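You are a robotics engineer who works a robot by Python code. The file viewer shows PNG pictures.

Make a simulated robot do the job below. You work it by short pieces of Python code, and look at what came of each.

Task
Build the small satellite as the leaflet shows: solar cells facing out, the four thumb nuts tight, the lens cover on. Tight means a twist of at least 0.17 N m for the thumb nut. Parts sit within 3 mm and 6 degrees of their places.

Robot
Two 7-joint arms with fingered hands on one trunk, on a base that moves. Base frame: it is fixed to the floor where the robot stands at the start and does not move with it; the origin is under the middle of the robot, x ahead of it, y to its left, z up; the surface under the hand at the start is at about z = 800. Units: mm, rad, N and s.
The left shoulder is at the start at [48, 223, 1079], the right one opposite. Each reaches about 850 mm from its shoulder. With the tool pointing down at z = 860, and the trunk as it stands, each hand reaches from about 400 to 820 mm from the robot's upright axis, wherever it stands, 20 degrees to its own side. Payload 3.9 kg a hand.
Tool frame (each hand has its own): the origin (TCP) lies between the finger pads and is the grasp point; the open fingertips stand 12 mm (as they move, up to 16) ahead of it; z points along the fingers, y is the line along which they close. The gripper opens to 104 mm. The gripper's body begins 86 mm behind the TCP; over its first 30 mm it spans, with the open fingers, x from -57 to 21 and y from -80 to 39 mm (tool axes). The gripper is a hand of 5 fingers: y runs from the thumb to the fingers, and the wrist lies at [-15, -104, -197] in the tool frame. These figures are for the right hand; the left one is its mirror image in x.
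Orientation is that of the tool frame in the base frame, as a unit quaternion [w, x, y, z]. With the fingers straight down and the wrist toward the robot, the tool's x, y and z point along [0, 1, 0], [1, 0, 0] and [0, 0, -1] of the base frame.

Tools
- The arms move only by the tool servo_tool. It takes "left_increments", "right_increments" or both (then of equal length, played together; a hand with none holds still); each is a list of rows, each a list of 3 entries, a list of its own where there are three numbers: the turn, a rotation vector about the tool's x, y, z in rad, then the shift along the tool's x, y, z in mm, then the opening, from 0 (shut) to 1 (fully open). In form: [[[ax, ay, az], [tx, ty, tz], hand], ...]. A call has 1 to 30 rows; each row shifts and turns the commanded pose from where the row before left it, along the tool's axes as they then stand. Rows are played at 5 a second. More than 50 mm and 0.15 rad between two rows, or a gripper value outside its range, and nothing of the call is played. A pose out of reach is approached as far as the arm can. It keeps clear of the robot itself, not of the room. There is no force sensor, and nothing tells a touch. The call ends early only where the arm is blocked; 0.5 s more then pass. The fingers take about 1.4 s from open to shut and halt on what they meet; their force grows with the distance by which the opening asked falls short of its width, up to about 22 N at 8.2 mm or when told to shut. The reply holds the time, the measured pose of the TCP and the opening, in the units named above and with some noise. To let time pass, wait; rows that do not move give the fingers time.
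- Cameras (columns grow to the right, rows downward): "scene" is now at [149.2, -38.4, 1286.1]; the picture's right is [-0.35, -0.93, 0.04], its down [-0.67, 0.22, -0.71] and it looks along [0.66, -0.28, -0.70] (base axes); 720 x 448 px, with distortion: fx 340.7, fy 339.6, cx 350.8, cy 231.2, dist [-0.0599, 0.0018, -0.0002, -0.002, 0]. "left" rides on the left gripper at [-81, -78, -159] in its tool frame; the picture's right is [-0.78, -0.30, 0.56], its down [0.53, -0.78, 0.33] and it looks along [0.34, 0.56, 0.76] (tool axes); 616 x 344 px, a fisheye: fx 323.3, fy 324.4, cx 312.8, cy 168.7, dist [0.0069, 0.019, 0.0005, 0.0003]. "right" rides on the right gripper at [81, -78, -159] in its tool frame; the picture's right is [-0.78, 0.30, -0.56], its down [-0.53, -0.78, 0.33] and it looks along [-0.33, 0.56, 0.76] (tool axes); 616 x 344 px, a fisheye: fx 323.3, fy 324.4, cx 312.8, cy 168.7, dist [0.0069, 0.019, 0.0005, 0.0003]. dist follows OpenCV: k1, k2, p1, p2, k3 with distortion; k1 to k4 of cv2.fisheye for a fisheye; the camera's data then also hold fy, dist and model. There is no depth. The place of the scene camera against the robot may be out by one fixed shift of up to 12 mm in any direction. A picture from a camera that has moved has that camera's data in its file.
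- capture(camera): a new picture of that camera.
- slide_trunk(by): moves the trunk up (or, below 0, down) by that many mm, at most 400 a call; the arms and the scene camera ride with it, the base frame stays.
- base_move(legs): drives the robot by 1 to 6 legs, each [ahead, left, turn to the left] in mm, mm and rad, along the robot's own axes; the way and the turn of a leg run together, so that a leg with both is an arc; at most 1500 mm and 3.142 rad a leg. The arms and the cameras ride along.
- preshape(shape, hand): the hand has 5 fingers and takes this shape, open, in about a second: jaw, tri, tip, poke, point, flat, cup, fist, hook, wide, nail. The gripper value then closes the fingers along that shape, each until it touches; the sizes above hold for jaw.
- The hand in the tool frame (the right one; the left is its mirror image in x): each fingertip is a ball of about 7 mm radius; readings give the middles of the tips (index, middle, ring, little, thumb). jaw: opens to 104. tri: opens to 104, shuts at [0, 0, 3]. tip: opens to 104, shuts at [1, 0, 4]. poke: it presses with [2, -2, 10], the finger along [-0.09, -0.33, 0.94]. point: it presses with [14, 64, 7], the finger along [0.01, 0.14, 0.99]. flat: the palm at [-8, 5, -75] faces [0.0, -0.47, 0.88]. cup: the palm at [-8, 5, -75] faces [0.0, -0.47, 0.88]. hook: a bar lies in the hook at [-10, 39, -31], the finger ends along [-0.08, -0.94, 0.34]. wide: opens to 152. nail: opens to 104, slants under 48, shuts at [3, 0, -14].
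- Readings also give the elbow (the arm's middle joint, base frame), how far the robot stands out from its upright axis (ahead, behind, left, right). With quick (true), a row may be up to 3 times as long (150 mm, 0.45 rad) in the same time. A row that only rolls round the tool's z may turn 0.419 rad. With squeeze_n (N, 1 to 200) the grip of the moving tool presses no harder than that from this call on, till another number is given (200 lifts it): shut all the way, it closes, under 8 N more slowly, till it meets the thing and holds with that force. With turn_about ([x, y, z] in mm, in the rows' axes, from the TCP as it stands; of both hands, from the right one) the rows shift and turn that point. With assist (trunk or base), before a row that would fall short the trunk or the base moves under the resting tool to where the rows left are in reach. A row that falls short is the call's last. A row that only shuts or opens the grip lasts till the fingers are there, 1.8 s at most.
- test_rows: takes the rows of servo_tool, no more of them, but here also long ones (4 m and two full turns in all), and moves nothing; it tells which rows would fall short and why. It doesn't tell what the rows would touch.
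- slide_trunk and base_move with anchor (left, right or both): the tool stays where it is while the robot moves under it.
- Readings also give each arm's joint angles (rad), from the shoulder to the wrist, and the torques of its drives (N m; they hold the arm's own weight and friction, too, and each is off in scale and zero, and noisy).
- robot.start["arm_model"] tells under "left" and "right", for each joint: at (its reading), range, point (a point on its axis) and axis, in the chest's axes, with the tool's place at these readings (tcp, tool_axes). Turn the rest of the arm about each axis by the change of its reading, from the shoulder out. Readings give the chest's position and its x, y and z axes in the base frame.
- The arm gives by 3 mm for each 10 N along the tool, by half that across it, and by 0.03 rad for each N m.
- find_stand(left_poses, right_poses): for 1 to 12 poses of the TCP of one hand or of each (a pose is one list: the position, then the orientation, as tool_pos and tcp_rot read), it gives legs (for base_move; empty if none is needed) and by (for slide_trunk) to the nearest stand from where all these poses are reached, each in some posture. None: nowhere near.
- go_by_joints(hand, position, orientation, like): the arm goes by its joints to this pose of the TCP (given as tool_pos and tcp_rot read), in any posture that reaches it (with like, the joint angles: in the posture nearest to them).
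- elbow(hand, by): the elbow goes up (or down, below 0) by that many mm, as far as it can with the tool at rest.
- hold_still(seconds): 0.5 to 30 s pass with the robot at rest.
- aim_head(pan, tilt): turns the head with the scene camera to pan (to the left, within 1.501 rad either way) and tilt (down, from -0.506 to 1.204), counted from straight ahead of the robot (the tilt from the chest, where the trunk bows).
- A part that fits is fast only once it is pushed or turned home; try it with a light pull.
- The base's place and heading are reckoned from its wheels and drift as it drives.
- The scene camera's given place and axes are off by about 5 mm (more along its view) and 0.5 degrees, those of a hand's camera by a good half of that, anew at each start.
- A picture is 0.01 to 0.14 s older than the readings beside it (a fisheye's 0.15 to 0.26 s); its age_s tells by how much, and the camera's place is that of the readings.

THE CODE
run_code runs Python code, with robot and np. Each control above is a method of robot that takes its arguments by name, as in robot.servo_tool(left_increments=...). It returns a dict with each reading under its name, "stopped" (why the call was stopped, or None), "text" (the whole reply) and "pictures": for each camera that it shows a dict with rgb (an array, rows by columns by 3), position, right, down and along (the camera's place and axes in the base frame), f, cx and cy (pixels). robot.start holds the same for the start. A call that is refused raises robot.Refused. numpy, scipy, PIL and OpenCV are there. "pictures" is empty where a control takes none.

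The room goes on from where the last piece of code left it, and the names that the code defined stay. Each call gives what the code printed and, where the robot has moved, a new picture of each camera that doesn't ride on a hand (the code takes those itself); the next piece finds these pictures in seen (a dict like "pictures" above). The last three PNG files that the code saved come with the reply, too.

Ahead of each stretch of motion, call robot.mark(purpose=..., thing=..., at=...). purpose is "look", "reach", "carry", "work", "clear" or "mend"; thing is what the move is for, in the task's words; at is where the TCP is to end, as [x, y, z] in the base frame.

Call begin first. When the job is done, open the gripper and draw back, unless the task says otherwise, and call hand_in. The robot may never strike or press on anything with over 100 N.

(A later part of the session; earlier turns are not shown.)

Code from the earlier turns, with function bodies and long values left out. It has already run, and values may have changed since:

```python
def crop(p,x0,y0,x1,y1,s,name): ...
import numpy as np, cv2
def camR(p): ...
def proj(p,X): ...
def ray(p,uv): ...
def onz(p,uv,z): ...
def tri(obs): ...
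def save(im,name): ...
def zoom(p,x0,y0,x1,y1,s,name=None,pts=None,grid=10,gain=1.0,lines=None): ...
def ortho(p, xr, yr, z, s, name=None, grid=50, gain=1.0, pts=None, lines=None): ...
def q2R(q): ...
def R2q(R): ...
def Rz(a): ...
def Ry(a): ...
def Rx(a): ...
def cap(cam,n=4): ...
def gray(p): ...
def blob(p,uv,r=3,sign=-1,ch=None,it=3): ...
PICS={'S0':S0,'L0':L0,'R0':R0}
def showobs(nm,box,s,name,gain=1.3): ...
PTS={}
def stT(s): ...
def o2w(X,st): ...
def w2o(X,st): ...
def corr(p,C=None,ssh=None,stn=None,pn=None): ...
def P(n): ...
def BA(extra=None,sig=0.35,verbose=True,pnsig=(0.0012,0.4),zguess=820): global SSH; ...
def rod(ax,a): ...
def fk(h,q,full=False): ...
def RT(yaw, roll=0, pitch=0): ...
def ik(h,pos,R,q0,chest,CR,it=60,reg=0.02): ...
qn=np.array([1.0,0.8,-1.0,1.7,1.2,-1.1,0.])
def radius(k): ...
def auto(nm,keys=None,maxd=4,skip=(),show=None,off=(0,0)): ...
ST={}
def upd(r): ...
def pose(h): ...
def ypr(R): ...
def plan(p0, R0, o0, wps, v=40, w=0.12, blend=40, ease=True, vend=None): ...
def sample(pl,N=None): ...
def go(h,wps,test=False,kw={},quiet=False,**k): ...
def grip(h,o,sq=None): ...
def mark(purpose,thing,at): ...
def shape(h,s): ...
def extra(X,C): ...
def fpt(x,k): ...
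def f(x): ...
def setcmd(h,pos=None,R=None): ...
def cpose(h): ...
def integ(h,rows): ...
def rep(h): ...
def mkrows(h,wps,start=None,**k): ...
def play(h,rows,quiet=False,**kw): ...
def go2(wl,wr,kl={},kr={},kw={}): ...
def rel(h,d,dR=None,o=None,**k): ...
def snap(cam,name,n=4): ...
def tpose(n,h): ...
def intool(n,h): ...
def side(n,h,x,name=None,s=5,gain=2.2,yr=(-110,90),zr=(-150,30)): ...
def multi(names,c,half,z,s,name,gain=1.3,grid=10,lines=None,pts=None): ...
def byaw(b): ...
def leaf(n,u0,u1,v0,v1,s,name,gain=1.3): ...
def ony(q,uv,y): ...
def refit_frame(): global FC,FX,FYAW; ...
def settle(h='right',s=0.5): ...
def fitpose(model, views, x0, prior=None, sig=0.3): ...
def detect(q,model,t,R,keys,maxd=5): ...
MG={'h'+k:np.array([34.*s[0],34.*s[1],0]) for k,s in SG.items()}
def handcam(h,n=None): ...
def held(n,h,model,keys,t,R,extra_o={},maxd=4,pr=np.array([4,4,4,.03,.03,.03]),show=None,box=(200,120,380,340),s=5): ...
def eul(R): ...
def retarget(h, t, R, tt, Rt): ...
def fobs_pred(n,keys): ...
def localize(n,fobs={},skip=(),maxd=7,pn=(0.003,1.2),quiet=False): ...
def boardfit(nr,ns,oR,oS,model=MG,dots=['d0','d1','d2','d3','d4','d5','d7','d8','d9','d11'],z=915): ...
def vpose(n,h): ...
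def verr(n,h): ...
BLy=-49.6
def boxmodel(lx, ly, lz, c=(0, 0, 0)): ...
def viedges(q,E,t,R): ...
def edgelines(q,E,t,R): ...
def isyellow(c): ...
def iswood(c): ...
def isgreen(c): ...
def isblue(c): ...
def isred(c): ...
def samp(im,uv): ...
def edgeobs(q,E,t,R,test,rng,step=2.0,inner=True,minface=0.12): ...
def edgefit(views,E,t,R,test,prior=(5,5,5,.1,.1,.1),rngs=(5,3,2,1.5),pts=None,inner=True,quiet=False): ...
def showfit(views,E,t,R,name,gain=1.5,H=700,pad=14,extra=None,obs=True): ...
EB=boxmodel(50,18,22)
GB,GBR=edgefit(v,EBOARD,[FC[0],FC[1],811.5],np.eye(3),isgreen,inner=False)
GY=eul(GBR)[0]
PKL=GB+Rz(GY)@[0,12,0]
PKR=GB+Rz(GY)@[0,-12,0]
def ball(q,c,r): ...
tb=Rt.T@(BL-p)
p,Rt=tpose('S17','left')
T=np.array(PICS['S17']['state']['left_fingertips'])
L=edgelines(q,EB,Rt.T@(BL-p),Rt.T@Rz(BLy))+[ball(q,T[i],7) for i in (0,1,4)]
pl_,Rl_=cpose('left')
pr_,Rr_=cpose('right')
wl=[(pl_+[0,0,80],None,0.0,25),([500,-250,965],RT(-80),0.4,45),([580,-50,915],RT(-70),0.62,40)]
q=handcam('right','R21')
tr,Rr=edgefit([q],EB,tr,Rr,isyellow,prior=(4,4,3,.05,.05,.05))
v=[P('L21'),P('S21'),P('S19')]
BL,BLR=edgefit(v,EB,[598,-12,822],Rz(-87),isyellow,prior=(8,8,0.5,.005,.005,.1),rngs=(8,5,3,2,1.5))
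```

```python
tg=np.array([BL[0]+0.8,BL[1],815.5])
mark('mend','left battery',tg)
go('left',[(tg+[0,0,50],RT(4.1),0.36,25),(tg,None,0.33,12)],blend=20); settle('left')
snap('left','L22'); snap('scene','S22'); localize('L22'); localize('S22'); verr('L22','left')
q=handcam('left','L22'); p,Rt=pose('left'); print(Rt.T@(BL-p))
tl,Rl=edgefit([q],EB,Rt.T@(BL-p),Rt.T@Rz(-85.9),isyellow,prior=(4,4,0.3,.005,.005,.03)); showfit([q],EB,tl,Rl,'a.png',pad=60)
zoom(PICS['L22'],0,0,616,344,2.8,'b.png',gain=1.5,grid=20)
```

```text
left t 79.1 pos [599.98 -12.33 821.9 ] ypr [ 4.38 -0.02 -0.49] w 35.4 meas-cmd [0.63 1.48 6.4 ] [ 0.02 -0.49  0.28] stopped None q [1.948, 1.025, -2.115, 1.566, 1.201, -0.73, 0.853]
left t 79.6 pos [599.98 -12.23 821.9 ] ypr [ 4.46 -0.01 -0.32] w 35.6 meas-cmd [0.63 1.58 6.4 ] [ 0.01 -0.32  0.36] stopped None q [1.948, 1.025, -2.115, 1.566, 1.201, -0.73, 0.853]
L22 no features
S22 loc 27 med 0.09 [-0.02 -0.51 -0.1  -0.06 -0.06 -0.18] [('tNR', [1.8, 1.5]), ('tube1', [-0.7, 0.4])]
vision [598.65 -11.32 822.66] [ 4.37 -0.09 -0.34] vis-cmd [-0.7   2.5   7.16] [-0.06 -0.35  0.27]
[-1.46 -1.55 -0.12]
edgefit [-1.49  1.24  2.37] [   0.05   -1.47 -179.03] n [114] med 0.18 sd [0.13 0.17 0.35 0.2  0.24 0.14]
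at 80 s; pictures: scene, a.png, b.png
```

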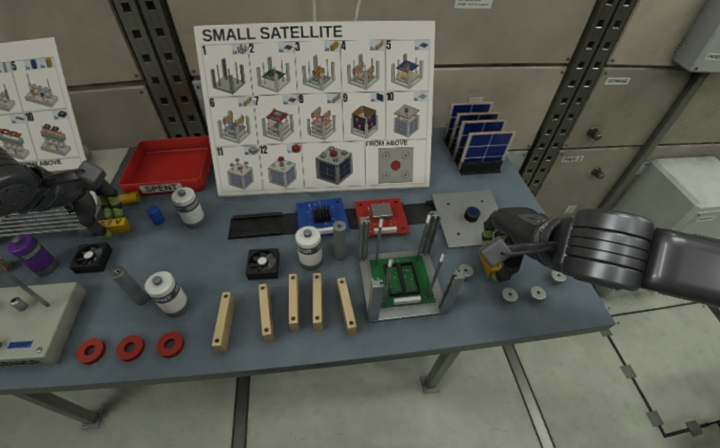

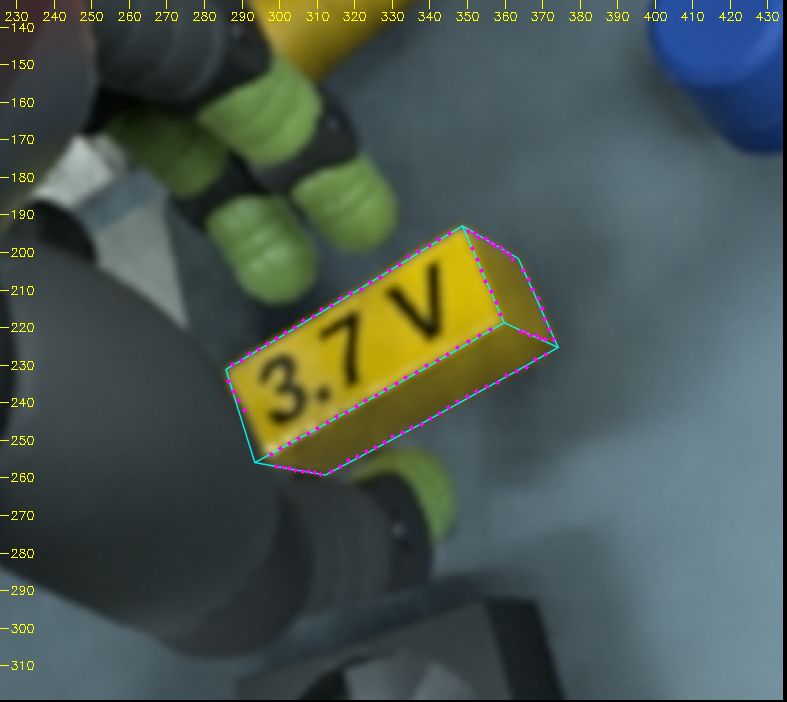

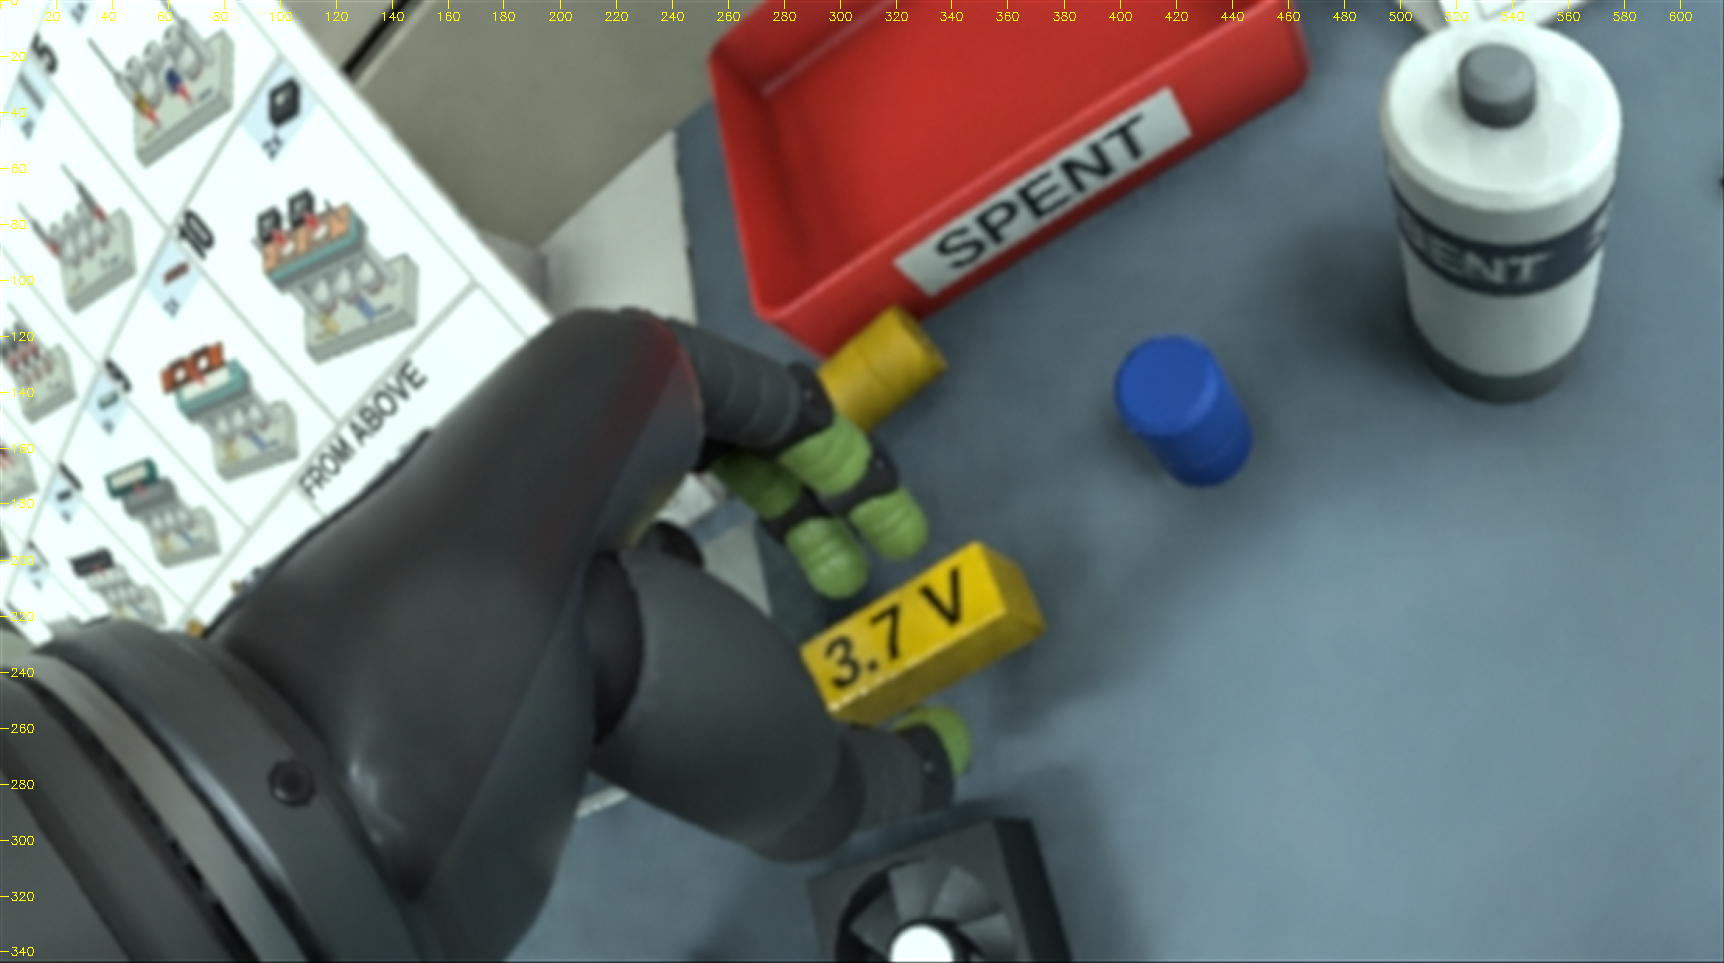

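```python
print(ST['left_joint torques'],PICS['L21']['state']['left_joint torques'],PICS['L18']['state']['left_joint torques'],ST['left_elbow'],ST['left_fingertips'])
b=onz(P('S0'),(234.5,329),830); print('rod base',b,onz(P('S2'),(47,304.5),830),tri([(P('S0'),(234.5,329)),(P('S2'),(47,304.5))]))
b=tri([(P('S0'),(234.5,329)),(P('S2'),(47,304.5))])[0]
for z in range(930,1010,10): print(z,proj(P('S0'),[b[0],b[1],z]))
b2=onz(P('S0'),(95,366),b[2]); print(b2)
chest=np.array(ST['chest position']); CR=np.array(ST['chest axes']).T
p,R,J=fk('left',ST['left_joint angles'],True); print([(CR@o+chest).round() for o,a in J],CR@p+chest)
zoom(PICS['S22'],0,120,180,320,7,'a.png',gain=2,pts=proj(P('S22'),[[b[0],b[1],z] for z in range(830,990,20)]))
```

```text
[5.69, -4.13, 2.94, 2.28, -0.37, 0.74, -0.04] [13.62, -2.46, 8.89, 0.23, 0.53, 0.52, -0.04] [16.55, 0.83, 4.88, 0.39, 0.37, -0.8, -0.02] [229.1, 114.8, 1106.8] [[-8.6, 23.9, 4.3], [9.0, 23.4, 3.5], [25.3, -6.9, -55.1], [35.9, -8.1, -62.2], [-0.5, -25.3, 2.7]]
rod base [429.08  19.36 830.  ] [430.85  19.25 830.  ] (array([430.36,  19.48, 829.37]), [[-0.11, -0.52], [-0.01, 0.52]])
930 [217.05 287.22]
940 [215.01 282.31]
950 [212.9  277.22]
960 [210.72 271.95]
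970 [208.46 266.48]
980 [206.12 260.81]
990 [203.7  254.92]
1000 [201.19 248.8 ]
[432.11 203.28 829.37]
[array([  49., -226., 1076.]), array([  49., -157., 1076.]), array([  99.,  -73., 1088.]), array([ 231.,  115., 1110.]), array([ 322.,   89., 1081.]), array([ 494.,   -2., 1015.]), array([527.,   1., 971.])] [600.58  -9.46 818.26]
at 80 s; pictures: a.png
```

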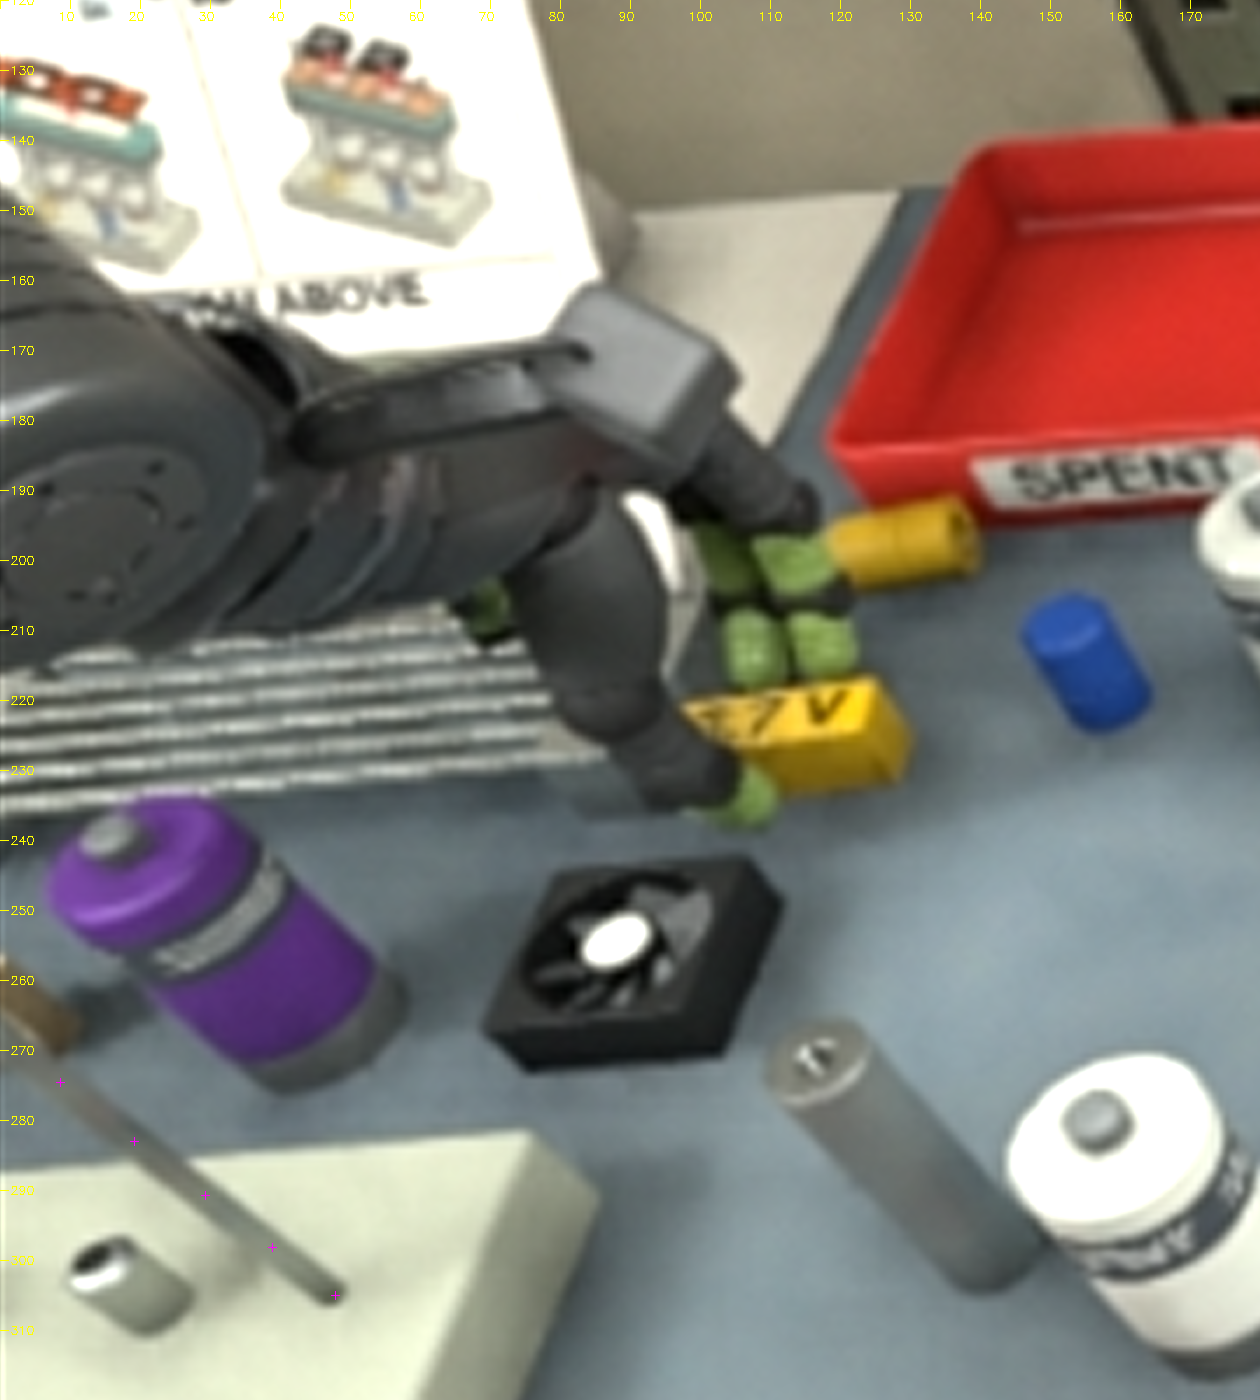

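```python
ROD1=np.array([430.4,19.5,1000.]); ROD2=np.array([432,203,1000.])
pl_,Rl_=cpose('left')
go('left',[(pl_+[0,0,22],None,None,10)]); print(ST['left_joint torques'],ST['left_elbow'])
def segd(P0,a,b):
    t=np.clip((P0-a)@(b-a)/((b-a)@(b-a)),0,1); return np.linalg.norm(a+t*(b-a)-P0)
def armpts(h,q):
    chest=np.array(ST['chest position']); CR=np.array(ST['chest axes']).T
    p,R,J=fk(h,q,True); return [CR@o+chest for o,a in J],CR@p+chest
def rodclear(q):
    J,p=armpts('left',q); return [round(min(segd(rd-[0,0,dz],J[3],J[5]) for dz in range(0,100,10))) for rd in (ROD1,ROD2)]
chest=np.array(ST['chest position']); CR=np.array(ST['chest axes']).T
q=np.array(PICS['L22']['state']['left_joint angles']); print(rodclear(q))
p0=armpts('left',q)[1]-[0,0,6]
for i in range(14):
    pp,Rt,J=fk('left',q,True); Jm=np.array([np.concatenate([np.cross(a,pp-o)/300,a]) for o,a in J]).T; n=np.linalg.svd(Jm)[2][-1]
    if armpts('left',q+0.01*n)[0][3][2]<armpts('left',q)[0][3][2] and i<1 or i>0 and n@nprev<0: n=-n
    nprev=n; q,e,m,el=ik('left',p0,RT(4.1),q+0.22*n,chest,CR,it=9); print(q,round(m,2),el.round(),rodclear(q))
```

```text
left t 80.8 pos [599.28 -12.53 836.3 ] ypr [4.14 0.01 0.16] w 35.6 meas-cmd [-0.07  1.28 -1.2 ] [-0.01  0.16  0.04] stopped None q [2.009, 1.023, -2.155, 1.574, 1.25, -0.747, 0.829]
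[12.64, -4.2, 9.57, -0.32, -0.48, 0.63, -0.09] [229.4, 110.5, 1124.9]
[37, 173]
[ 2.04  0.98 -2.28  1.56  1.24 -0.65  0.89] 0.28 [ 238.  106. 1129.] [37, 177]
[ 2.13  0.92 -2.44  1.56  1.29 -0.57  0.93] 0.12 [ 245.   96. 1150.] [41, 183]
[ 2.19  0.87 -2.56  1.56  1.32 -0.51  0.97] 0.01 [ 250.   87. 1165.] [44, 187]
[ 2.19  0.87 -2.56  1.56  1.32 -0.51  0.97] 0.01 [ 250.   87. 1165.] [44, 187]
[ 2.19  0.87 -2.56  1.56  1.32 -0.51  0.97] 0.01 [ 250.   87. 1165.] [44, 187]
[ 2.19  0.87 -2.56  1.56  1.32 -0.51  0.97] 0.01 [ 250.   87. 1165.] [44, 187]
[ 2.19  0.87 -2.56  1.56  1.32 -0.51  0.97] 0.01 [ 250.   87. 1165.] [44, 187]
[ 2.19  0.87 -2.56  1.56  1.32 -0.51  0.97] 0.01 [ 250.   87. 1165.] [44, 187]
[ 2.19  0.87 -2.56  1.56  1.32 -0.51  0.97] 0.01 [ 250.   87. 1165.] [44, 187]
[ 2.19  0.87 -2.56  1.56  1.32 -0.51  0.97] 0.01 [ 250.   87. 1165.] [44, 187]
[ 2.19  0.87 -2.56  1.56  1.32 -0.51  0.97] 0.01 [ 250.   87. 1165.] [44, 187]
[ 2.19  0.87 -2.56  1.56  1.32 -0.51  0.97] 0.01 [ 250.   87. 1165.] [44, 187]
[ 2.19  0.87 -2.56  1.56  1.32 -0.51  0.97] 0.01 [ 250.   87. 1165.] [44, 187]
[ 2.19  0.87 -2.56  1.56  1.32 -0.51  0.97] 0.01 [ 250.   87. 1165.] [44, 187]
at 81 s; pictures: scene
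```

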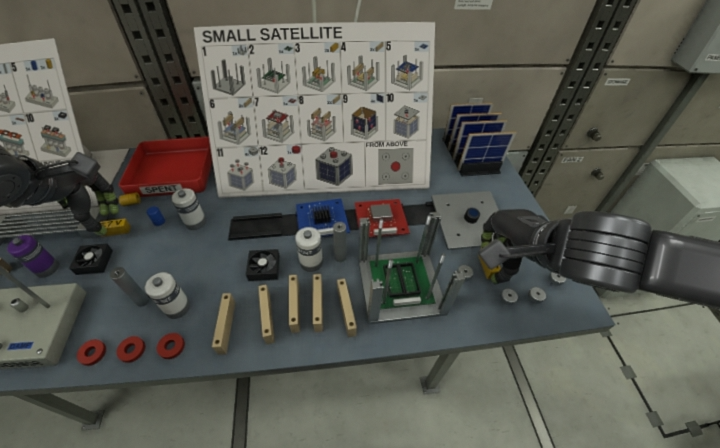

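```python
def swivel(h,pos,R,q0,dz=0,dxy=(0,0),n=8,step=0.25):
    ch=np.array(ST['chest position'])+[dxy[0],dxy[1],dz]; CR=np.array(ST['chest axes']).T; out=[]
    q0,e,m,el=ik(h,pos,R,q0,ch,CR)
    for sg in(-1,1):
        q=q0.copy(); npv=None
        for i in range(n):
            pp,Rt,J=fk(h,q,True); Jm=np.array([np.concatenate([np.cross(a,pp-o)/300,a]) for o,a in J]).T; nn=np.linalg.svd(Jm)[2][-1]
            if npv is None: nn=nn*np.sign(nn[2])*sg
            elif nn@npv<0: nn=-nn
            npv=nn
            if i or sg==1: q,e,m,el=ik(h,pos,R,q+(step*nn if i else 0),ch,CR,it=9)
            else: continue
            if e>2 or m<0.03: break
            Jp=[CR@o+ch for o,a in fk(h,q,True)[2]]
            out.append((round(el[2]),round(m,2),[round(min(segd(rd-[0,0,d],Jp[3],Jp[5]) for d in range(0,100,10))) for rd in (ROD1,ROD2)]))
    return sorted(out)
for dz in (0,100,180):
    print(dz,'bat',swivel('left',[599,-14,815],RT(4.1),qn,dz))
    print(dz,'cap roll+45',swivel('left',[660,-25,815],RT(4,45),qn,dz))
    print(dz,'cap roll-45',swivel('left',[660,-25,815],RT(4,-45),qn,dz))
print(RT(0,45)@[15,-104,-197])
```

```text
0 bat [(839, np.float64(0.41), [38, 217]), (848, np.float64(0.45), [29, 212]), (863, np.float64(0.5), [22, 204]), (883, np.float64(0.57), [14, 195]), (907, np.float64(0.65), [9, 187]), (932, np.float64(0.72), [6, 180]), (957, np.float64(0.8), [2, 174]), (981, np.float64(0.87), [5, 170]), (1004, np.float64(0.94), [10, 167]), (1025, np.float64(0.94), [15, 166]), (1045, np.float64(0.94), [20, 166]), (1065, np.float64(0.87), [24, 168]), (1085, np.float64(0.68), [28, 170]), (1106, np.float64(0.49), [33, 174]), (1128, np.float64(0.3), [38, 179])]
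0 cap roll+45 [(851, np.float64(0.48), [166, 349]), (858, np.float64(0.58), [149, 330]), (871, np.float64(0.54), [132, 308]), (887, np.float64(0.51), [116, 287]), (906, np.float64(0.49), [103, 268]), (928, np.float64(0.49), [91, 252]), (951, np.float64(0.5), [82, 238]), (975, np.float64(0.52), [75, 228]), (999, np.float64(0.55), [70, 222]), (1024, np.float64(0.59), [68, 220]), (1049, np.float64(0.63), [72, 224]), (1074, np.float64(0.59), [82, 234]), (1098, np.float64(0.41), [96, 250]), (1121, np.float64(0.24), [113, 270]), (1142, np.float64(0.07), [131, 292])]
0 cap roll-45 [(890, np.float64(0.62), [33, 129]), (891, np.float64(0.55), [22, 133]), (893, np.float64(0.69), [44, 124]), (896, np.float64(0.5), [11, 136]), (900, np.float64(0.76), [54, 119]), (910, np.float64(0.84), [62, 114]), (922, np.float64(0.88), [70, 109]), (936, np.float64(0.88), [76, 105]), (951, np.float64(0.88), [80, 101]), (966, np.float64(0.88), [84, 99]), (982, np.float64(0.76), [86, 97]), (996, np.float64(0.62), [87, 95]), (1010, np.float64(0.47), [88, 95]), (1024, np.float64(0.32), [88, 95]), (1037, np.float64(0.17), [88, 95])]
100 bat [(908, np.float64(0.63), [41, 218]), (914, np.float64(0.69), [34, 216]), (926, np.float64(0.73), [27, 211]), (944, np.float64(0.79), [21, 204]), (965, np.float64(0.85), [15, 196]), (989, np.float64(0.92), [12, 189]), (1013, np.float64(0.99), [14, 183]), (1037, np.float64(1.05), [18, 179]), (1059, np.float64(1.06), [23, 177]), (1080, np.float64(1.06), [27, 176]), (1100, np.float64(1.06), [32, 176]), (1120, np.float64(0.89), [36, 178]), (1140, np.float64(0.7), [40, 181]), (1160, np.float64(0.51), [44, 185]), (1180, np.float64(0.32), [48, 190])]
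100 cap roll+45 [(930, np.float64(0.4), [180, 363]), (932, np.float64(0.49), [166, 349]), (939, np.float64(0.58), [152, 333]), (950, np.float64(0.67), [139, 316]), (964, np.float64(0.71), [126, 299]), (982, np.float64(0.69), [114, 283]), (1001, np.float64(0.68), [103, 269]), (1021, np.float64(0.68), [95, 258]), (1042, np.float64(0.7), [91, 252]), (1064, np.float64(0.72), [91, 250]), (1086, np.float64(0.75), [96, 254]), (1107, np.float64(0.64), [106, 263]), (1128, np.float64(0.46), [118, 276]), (1148, np.float64(0.28), [132, 292]), (1165, np.float64(0.1), [147, 310])]
100 cap roll-45 [(988, np.float64(0.57), [27, 131]), (988, np.float64(0.57), [34, 128]), (990, np.float64(0.57), [20, 133]), (990, np.float64(0.57), [40, 126]), (994, np.float64(0.57), [14, 135]), (994, np.float64(0.57), [46, 123]), (1001, np.float64(0.57), [52, 120]), (1008, np.float64(0.57), [56, 117]), (1017, np.float64(0.57), [60, 115]), (1026, np.float64(0.57), [63, 113]), (1036, np.float64(0.57), [66, 112]), (1046, np.float64(0.51), [67, 111]), (1055, np.float64(0.34), [68, 110]), (1065, np.float64(0.17), [68, 110])]
180 bat [(976, np.float64(0.56), [45, 219]), (979, np.float64(0.67), [39, 218]), (988, np.float64(0.78), [33, 215]), (1002, np.float64(0.89), [28, 210]), (1019, np.float64(0.99), [25, 204]), (1039, np.float64(1.08), [24, 199]), (1060, np.float64(1.15), [26, 194]), (1082, np.float64(1.21), [29, 190]), (1102, np.float64(1.24), [33, 188]), (1122, np.float64(1.24), [36, 188]), (1142, np.float64(1.09), [40, 188]), (1160, np.float64(0.9), [44, 190]), (1179, np.float64(0.71), [48, 192]), (1196, np.float64(0.52), [51, 196]), (1213, np.float64(0.35), [55, 200])]
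180 cap roll+45 [(1011, np.float64(0.36), [184, 367]), (1011, np.float64(0.44), [175, 358]), (1014, np.float64(0.51), [165, 347]), (1021, np.float64(0.58), [155, 336]), (1030, np.float64(0.64), [145, 324]), (1042, np.float64(0.69), [136, 313]), (1056, np.float64(0.73), [129, 303]), (1071, np.float64(0.77), [124, 297]), (1086, np.float64(0.79), [123, 293]), (1103, np.float64(0.79), [124, 293]), (1119, np.float64(0.79), [129, 296]), (1135, np.float64(0.64), [136, 302]), (1150, np.float64(0.45), [144, 311]), (1164, np.float64(0.27), [154, 322]), (1176, np.float64(0.08), [164, 334])]
180 cap roll-45 []
[-104.   -128.69  149.91]
at 81 s; pictures: none, as the robot has not moved
```

```python
snap('right','R23'); q=handcam('right','R23'); tr,Rr=edgefit([q],EB,tr,Rr,isyellow,prior=(4,4,3,.05,.05,.05))
tr0=np.array([tr[0]-0.4,-0.7,-5.3]); 
yawoff=eul(RT(0,0,-6)@Rr)[0]; print('battery yaw in hand',yawoff,eul(RT(0,0,-6)@Rr))
RR=RT(GY-yawoff,0,-6)
tgt=np.array([PKR[0],PKR[1],PKR[2]+22])-RR@tr0
mark('carry','right battery',tgt)
pr_,Rr_=cpose('right')
wr=[(pr_+[0,0,40],None,None,15),([pr_[0]-3,pr_[1]+10,955],RR,None,25),([tgt[0],tgt[1],955],None,None,25),([tgt[0],tgt[1],915],None,None,15),([tgt[0],tgt[1],872],None,None,12)]
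go('right',wr,blend=18); settle()
snap('right','R24'); snap('scene','S24'); localize('R24'); localize('S24'); print(ST['right_fingertips'],ST['right_joint torques']); verr('R24','right')
p,Rt=vpose('R24','right'); v=[P('R24'),P('S24')]
tw,Rw=edgefit(v,EB,p+Rt@tr0,Rt@Rr,isyellow); showfit(v,EB,tw,Rw,'a.png',pad=50); print('offset',tw-PKR)
```

```text
edgefit [ 0.13  0.43 -3.68] [ -90.79    1.75 -174.93] n [110] med 0.17 sd [0.18 0.16 0.35 0.26 0.2  0.15]
battery yaw in hand 0.5997311917686515 [ 0.6  -1.82 -0.93]
right t 85.5 pos [ 429.   -516.94  871.9 ] ypr [-0.99 -0.27 -6.  ] w 45.0 meas-cmd [-1.12  1.15 -0.1 ] [-0.27  0.   -0.07] stopped None q [1.581, 0.822, -1.527, 2.398, 0.728, -1.607, 1.564]
right t 86.0 pos [ 428.7  -517.14  871.7 ] ypr [-0.99 -0.27 -6.  ] w 45.0 meas-cmd [-1.42  0.95 -0.3 ] [-0.27  0.   -0.07] stopped None q [1.58, 0.822, -1.527, 2.4, 0.726, -1.609, 1.566]
R24 loc 14 med 0.18 [ 0.08  0.69 -0.72 -0.63 -0.65 -0.19] [('rFL', [0.0, 0.9])]
S24 loc 20 med 0.08 [-0.28  0.01 -0.3  -0.17  0.05  0.32] [('tNR', [1.5, 1.8]), ('tube1', [-0.5, 0.7])]
[[-0.1, 28.9, 3.6], [-9.5, -2.4, -59.2], [-24.9, -4.2, -66.1], [-36.8, -4.6, -70.9], [0.4, -31.0, 3.5]] [12.15, 0.0, 6.27, 0.74, -0.84, 0.02, 0.07]
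vision [ 428.75 -518.    871.77] [-1.13 -0.14 -5.84] vis-cmd [-1.36  0.09 -0.23] [-0.13  0.16 -0.21]
edgefit [ 429.07 -518.37  875.06] [-0.85  0.48 -1.32] n [108, 40] med 0.26 sd [0.19 0.17 0.33 0.23 0.25 0.14]
offset [ 0.21 -0.03 61.44]
at 86 s; pictures: scene, a.png
```

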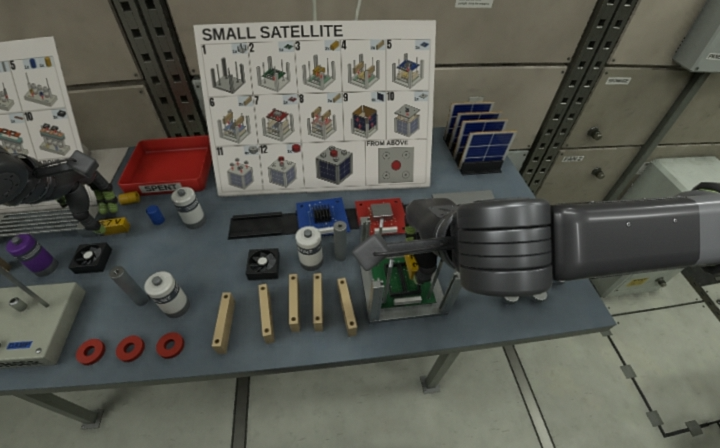

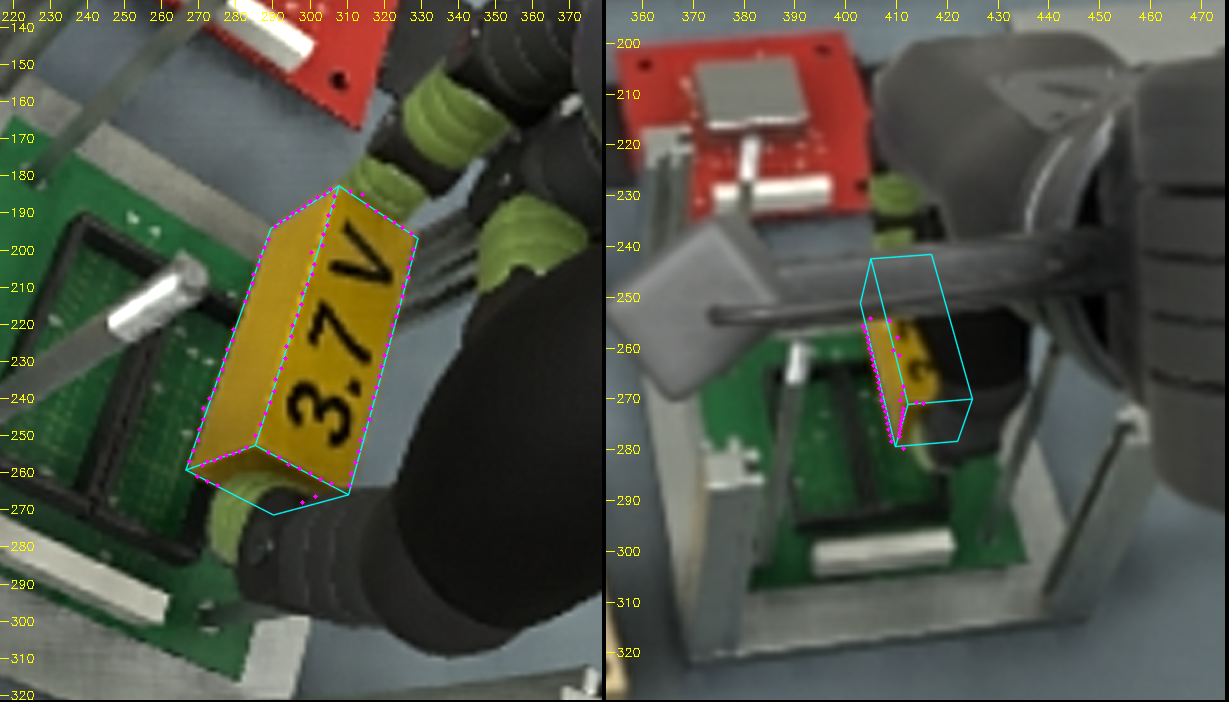

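```python
EB=boxmodel(49.4,17.6,21.6,(0,0,-0.2))
pr_,Rr_=cpose('right')
go('right',[(pr_+[0.3,-0.3,-31],Rz(0.5)@Rr_,None,8)]); settle()
snap('right','R25'); snap('scene','S25'); print(ST['right_joint torques'])
for k in ['d0','d1','d2','d3','d4','d5','d6','d7','d8']: PTS['G'+k]=GB+Rz(GY)@MG[k]
exec(r'''
def radius(k):
    if k.startswith('fan'): return 7.5,1
    if k.startswith('ring'): return 9,-1
    if k.startswith('Gd'): return 1.2,1
    return 3.0,-1
''')
localize('R25'); localize('S25'); verr('R25','right')
p,Rt=vpose('R25','right'); v=[P('R25'),P('S25')]
tw,Rw=edgefit(v,EB,p+Rt@tr0,Rt@Rr,isyellow,prior=(5,5,1,.1,.1,.1)); print('offset',tw-PKR,p+Rt@tr0-PKR)
def rect(c,lx,ly,z,yaw): return np.array([[1,1,0],[1,-1,0],[-1,-1,0],[-1,1,0],[1,1,0]])*[lx/2,ly/2,0]@Rz(yaw).T+[c[0],c[1],z]
def dense(L,n=6): return np.concatenate([np.linspace(L[i],L[i+1],n) for i in range(len(L)-1)])
showfit(v,EB,tw,Rw,'a.png',pad=40,extra=[dense(rect(c,51.7,19.4,GB[2]+7,GY)) for c in (PKL,PKR)],gain=2.2,H=900)
```

```text
right t 87.5 pos [ 429.5  -519.84  842.4 ] ypr [-0.5  -0.22 -5.76] w 45.0 meas-cmd [-0.92 -1.45  1.4 ] [-0.22  0.24 -0.08] stopped None q [1.506, 0.829, -1.574, 2.384, 0.621, -1.564, 1.569]
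right t 88.0 pos [ 429.5  -520.04  842.4 ] ypr [-0.5  -0.22 -5.76] w 45.0 meas-cmd [-0.92 -1.65  1.4 ] [-0.22  0.24 -0.08] stopped None q [1.506, 0.829, -1.574, 2.384, 0.621, -1.564, 1.569]
[12.35, 0.52, 6.45, 1.76, -0.81, 0.01, 0.03]
R25 loc 16 med 0.34 [ 2.73 -3.2  -1.86 -0.14  1.33 -0.37] [('Gd2', [-0.7, -2.2]), ('Gd7', [-0.3, -1.8])]
S25 loc 21 med 0.08 [ 0.48 -0.59  0.41 -0.12 -0.28 -0.36] [('tube1', [-0.6, 0.6])]
vision [ 429.15 -518.73  840.31] [-0.64 -0.08 -5.89] vis-cmd [-1.27 -0.35 -0.69] [-0.08  0.11 -0.22]
edgefit [ 428.58 -518.29  845.37] [-0.02  0.52 -1.93] n [98, 40] med 0.22 sd [0.16 0.14 0.25 0.22 0.36 0.22]
offset [-0.28  0.05 31.75] [-0.96 -0.65 31.88]
at 88 s; pictures: scene, a.png
```

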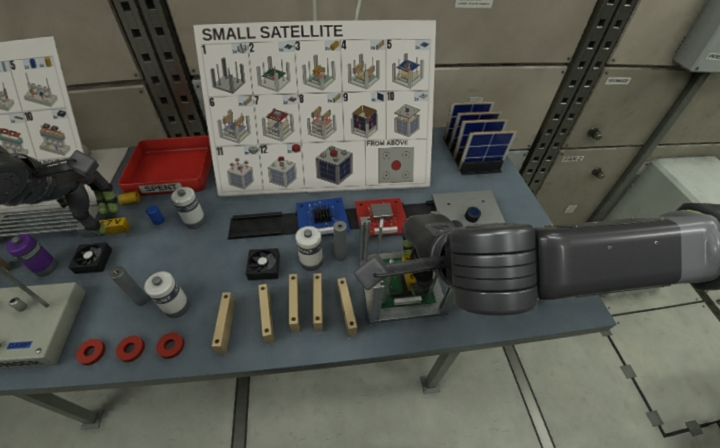

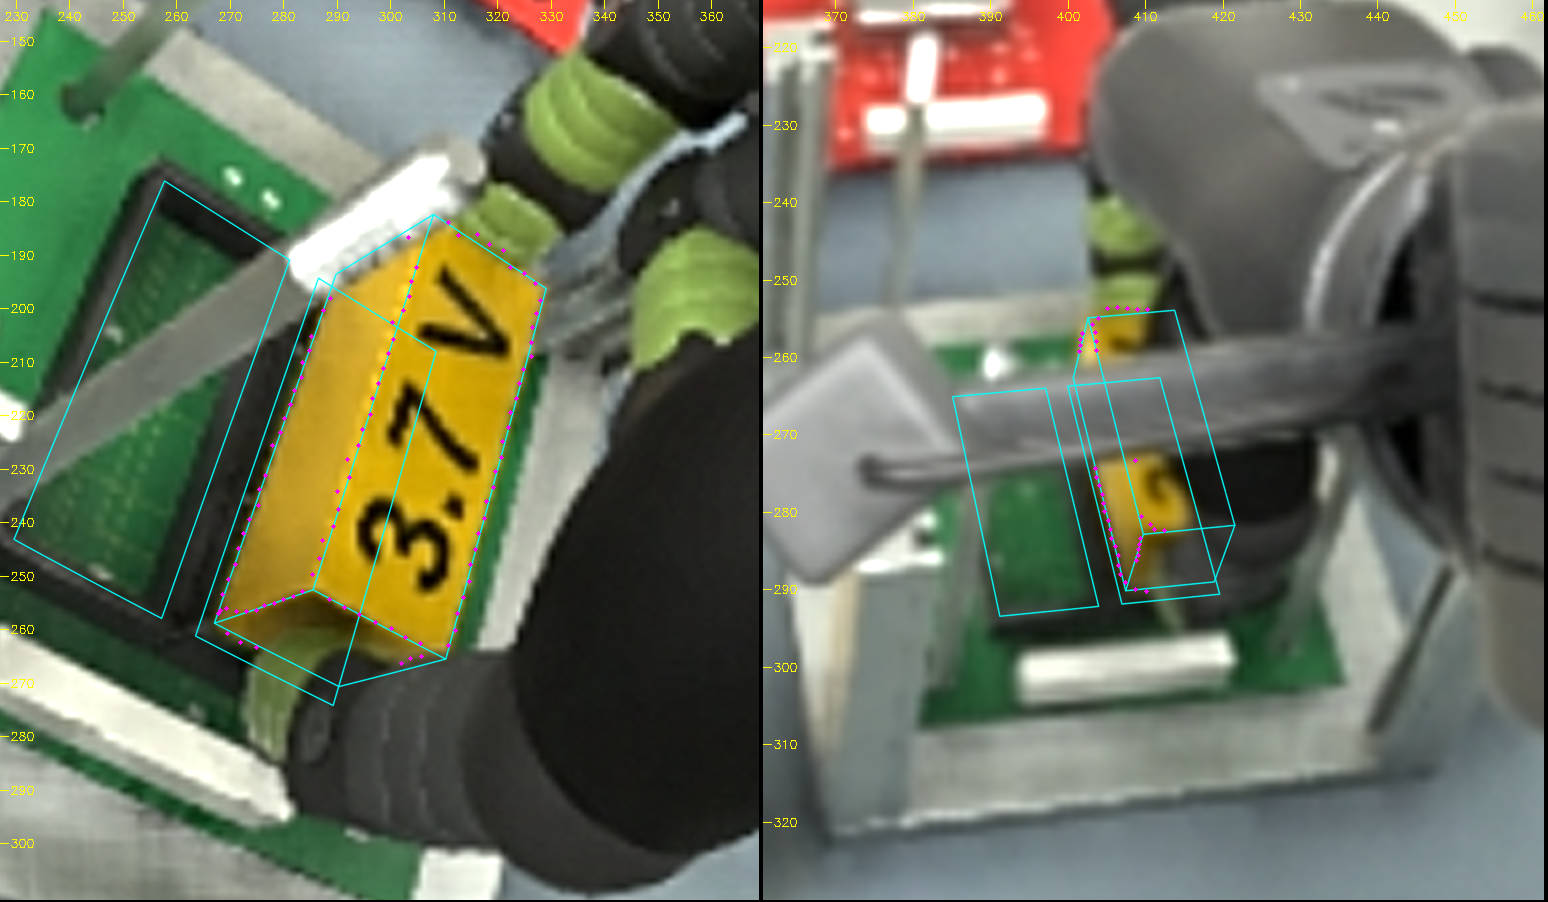

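```python
pr_,Rr_=cpose('right')
go('right',[(pr_+[0.2,0,-6.8],None,None,2.5)])
snap('right','R26'); snap('scene','S26'); print(ST['right_joint torques'],ST['right_fingertips'])
localize('R26'); localize('S26'); verr('R26','right')
v=[P('R26'),P('S26')]
tw,Rw=edgefit(v,EB,tw+[0.2,0,-6.8],Rw,isyellow,prior=(5,5,1,.1,.1,.1)); print('offset',tw-PKR)
showfit(v,EB,tw,Rw,'a.png',pad=40,gain=2.2,H=900)
```

```text
right t 89.3 pos [ 430.1  -517.94  834.9 ] ypr [-0.5  -0.22 -5.76] w 44.8 meas-cmd [-0.52  0.45  0.7 ] [-0.22  0.24 -0.08] stopped None q [1.491, 0.829, -1.585, 2.379, 0.599, -1.555, 1.571]
[11.57, -0.19, 5.27, 1.61, -0.34, 0.03, 0.04] [[0.6, 30.3, 4.3], [-9.5, -2.4, -59.2], [-24.9, -4.2, -66.1], [-36.8, -4.6, -70.9], [0.4, -31.0, 3.5]]
R26 loc 13 med 0.30 [-1.66 -1.4  -1.79 -0.42 -1.2   0.2 ] [('bFR', [0.3, 0.7])]
S26 loc 22 med 0.08 [ 0.25 -0.45  0.22 -0.07 -0.15 -0.22] [('n2', [2.1, 0.1]), ('tube1', [-0.5, 0.5]), ('Gd0', [-0.4, -1.5])]
vision [ 429.63 -519.54  834.56] [-0.6  -0.17 -5.91] vis-cmd [-0.99 -1.15  0.36] [-0.17  0.09 -0.18]
edgefit [ 429.19 -519.23  839.21] [-0.44 -0.81 -1.76] n [98, 41] med 0.35 sd [0.25 0.24 0.42 0.31 0.33 0.21]
offset [ 0.33 -0.89 25.59]
at 89 s; pictures: scene, a.png
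```

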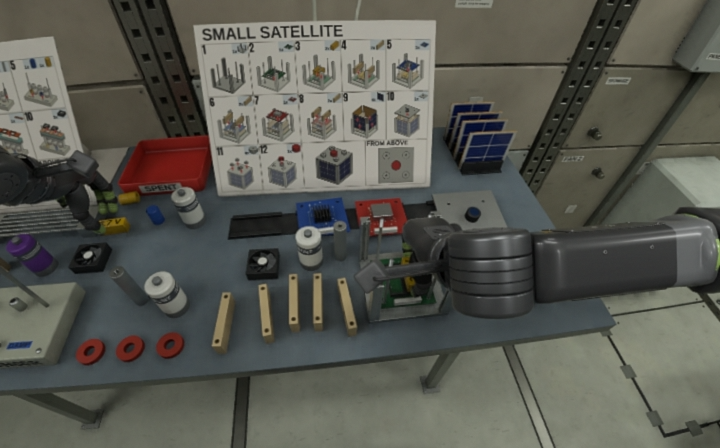

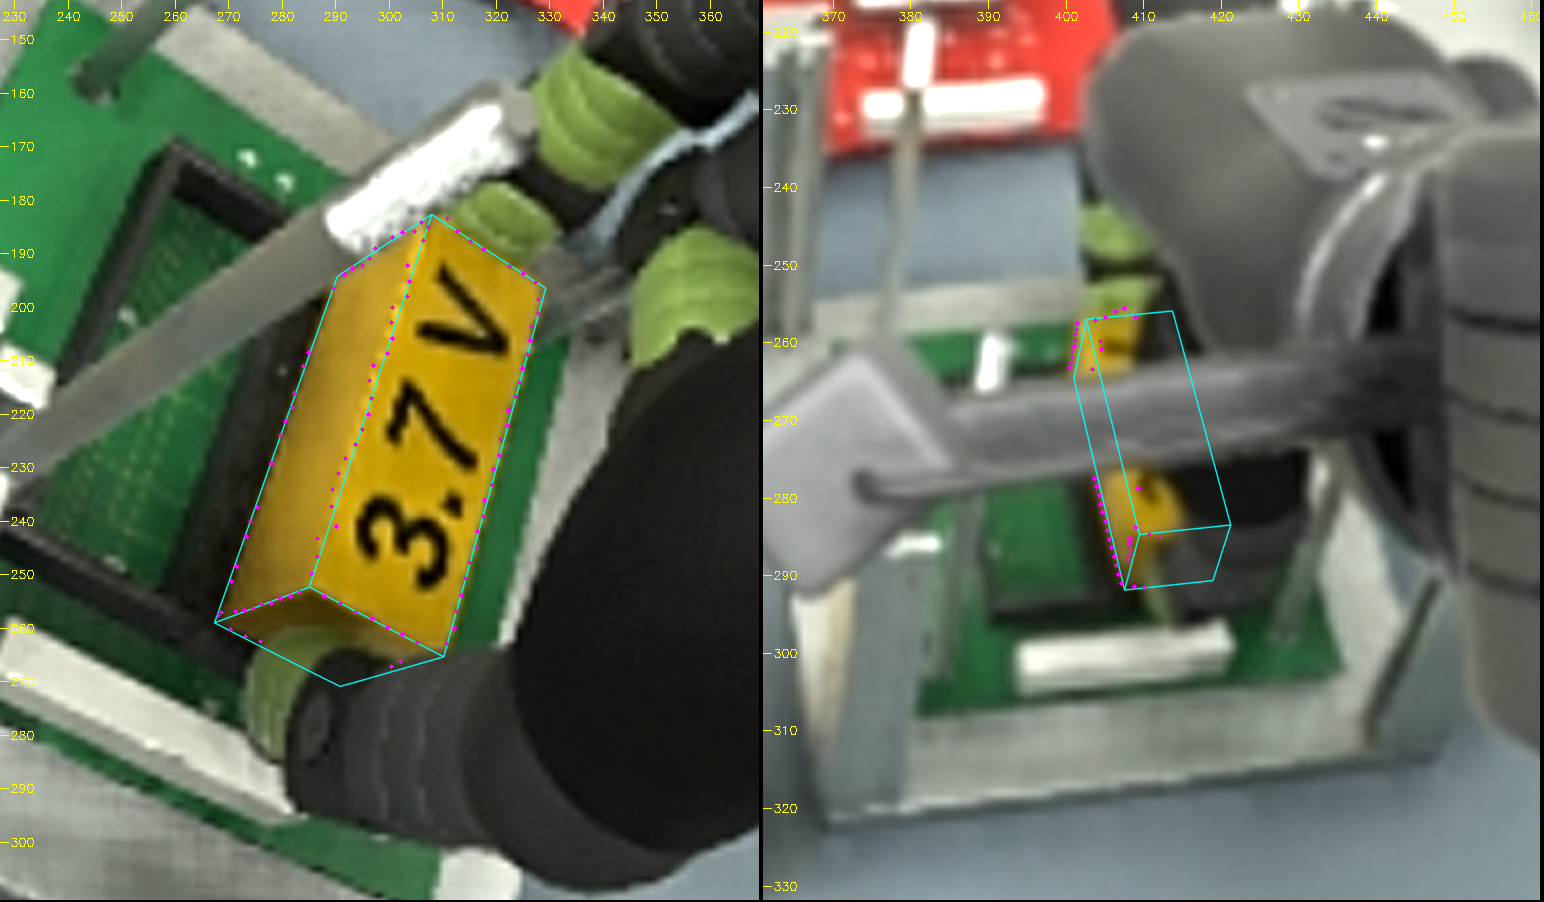

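```python
grip('right',0.57)
pr_,Rr_=cpose('right')
go('right',[(pr_+[0,0,18],None,None,8)]); 
settle()
snap('right','R27'); snap('scene','S27'); localize('R27'); localize('S27'); verr('R27','right')
ETOP=boxmodel(49.4,17.6,13,(0,0,-0.2)); ETOP=[e for e in ETOP if max(e[0][2],e[1][2])>-1]
v=[P('R27'),P('S27')]
tw,Rw=edgefit(v,ETOP,PKR+[0,0,23],Rz(GY),isyellow,prior=(3,3,3,.1,.1,.1)); print('offset',tw-PKR)
showfit(v,ETOP,tw,Rw,'a.png',pad=40,gain=2.2,H=900)
```

```text
right t 91.0 pos [ 433.   -518.14  836.3 ] ypr [-0.58 -0.21 -5.92] w 58.9 meas-cmd [2.38 0.25 2.1 ] [-0.21  0.09 -0.16] stopped None q [1.492, 0.829, -1.583, 2.377, 0.599, -1.555, 1.569]
[[-0.1, 36.5, 3.7], [-9.5, -4.0, -47.1], [-24.9, -5.8, -56.3], [-37.3, -7.5, -62.8], [-0.5, -35.6, 2.5]]
right t 92.5 pos [ 429.9  -518.24  852.8 ] ypr [-0.57 -0.13 -5.83] w 62.4 meas-cmd [-0.72  0.15  0.6 ] [-0.13  0.17 -0.16] stopped None q [1.522, 0.829, -1.548, 2.391, 0.654, -1.58, 1.557]
right t 93.0 pos [ 429.7  -518.64  853.  ] ypr [-0.57 -0.13 -5.83] w 61.1 meas-cmd [-0.92 -0.25  0.8 ] [-0.13  0.17 -0.16] stopped None q [1.522, 0.831, -1.548, 2.393, 0.654, -1.581, 1.559]
R27 loc 10 med 0.18 [-1.27 -0.06 -1.13 -0.18 -0.56 -0.4 ] [('rFR', [-0.7, -0.3])]
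S27 loc 20 med 0.07 [ 0.34 -0.39  0.25 -0.01 -0.28 -0.18] [('tube1', [-0.6, 0.5])]
vision [ 428.81 -519.13  851.74] [-0.63 -0.19 -5.85] vis-cmd [-1.81 -0.74 -0.46] [-0.19  0.15 -0.22]
edgefit [ 429.39 -518.4   840.57] [-3.13 18.45  2.94] n [42, 19] med 0.29 sd [0.49 0.54 1.09 0.59 0.56 0.5 ]
offset [ 0.53 -0.07 26.95]
at 93 s; pictures: scene, a.png
```

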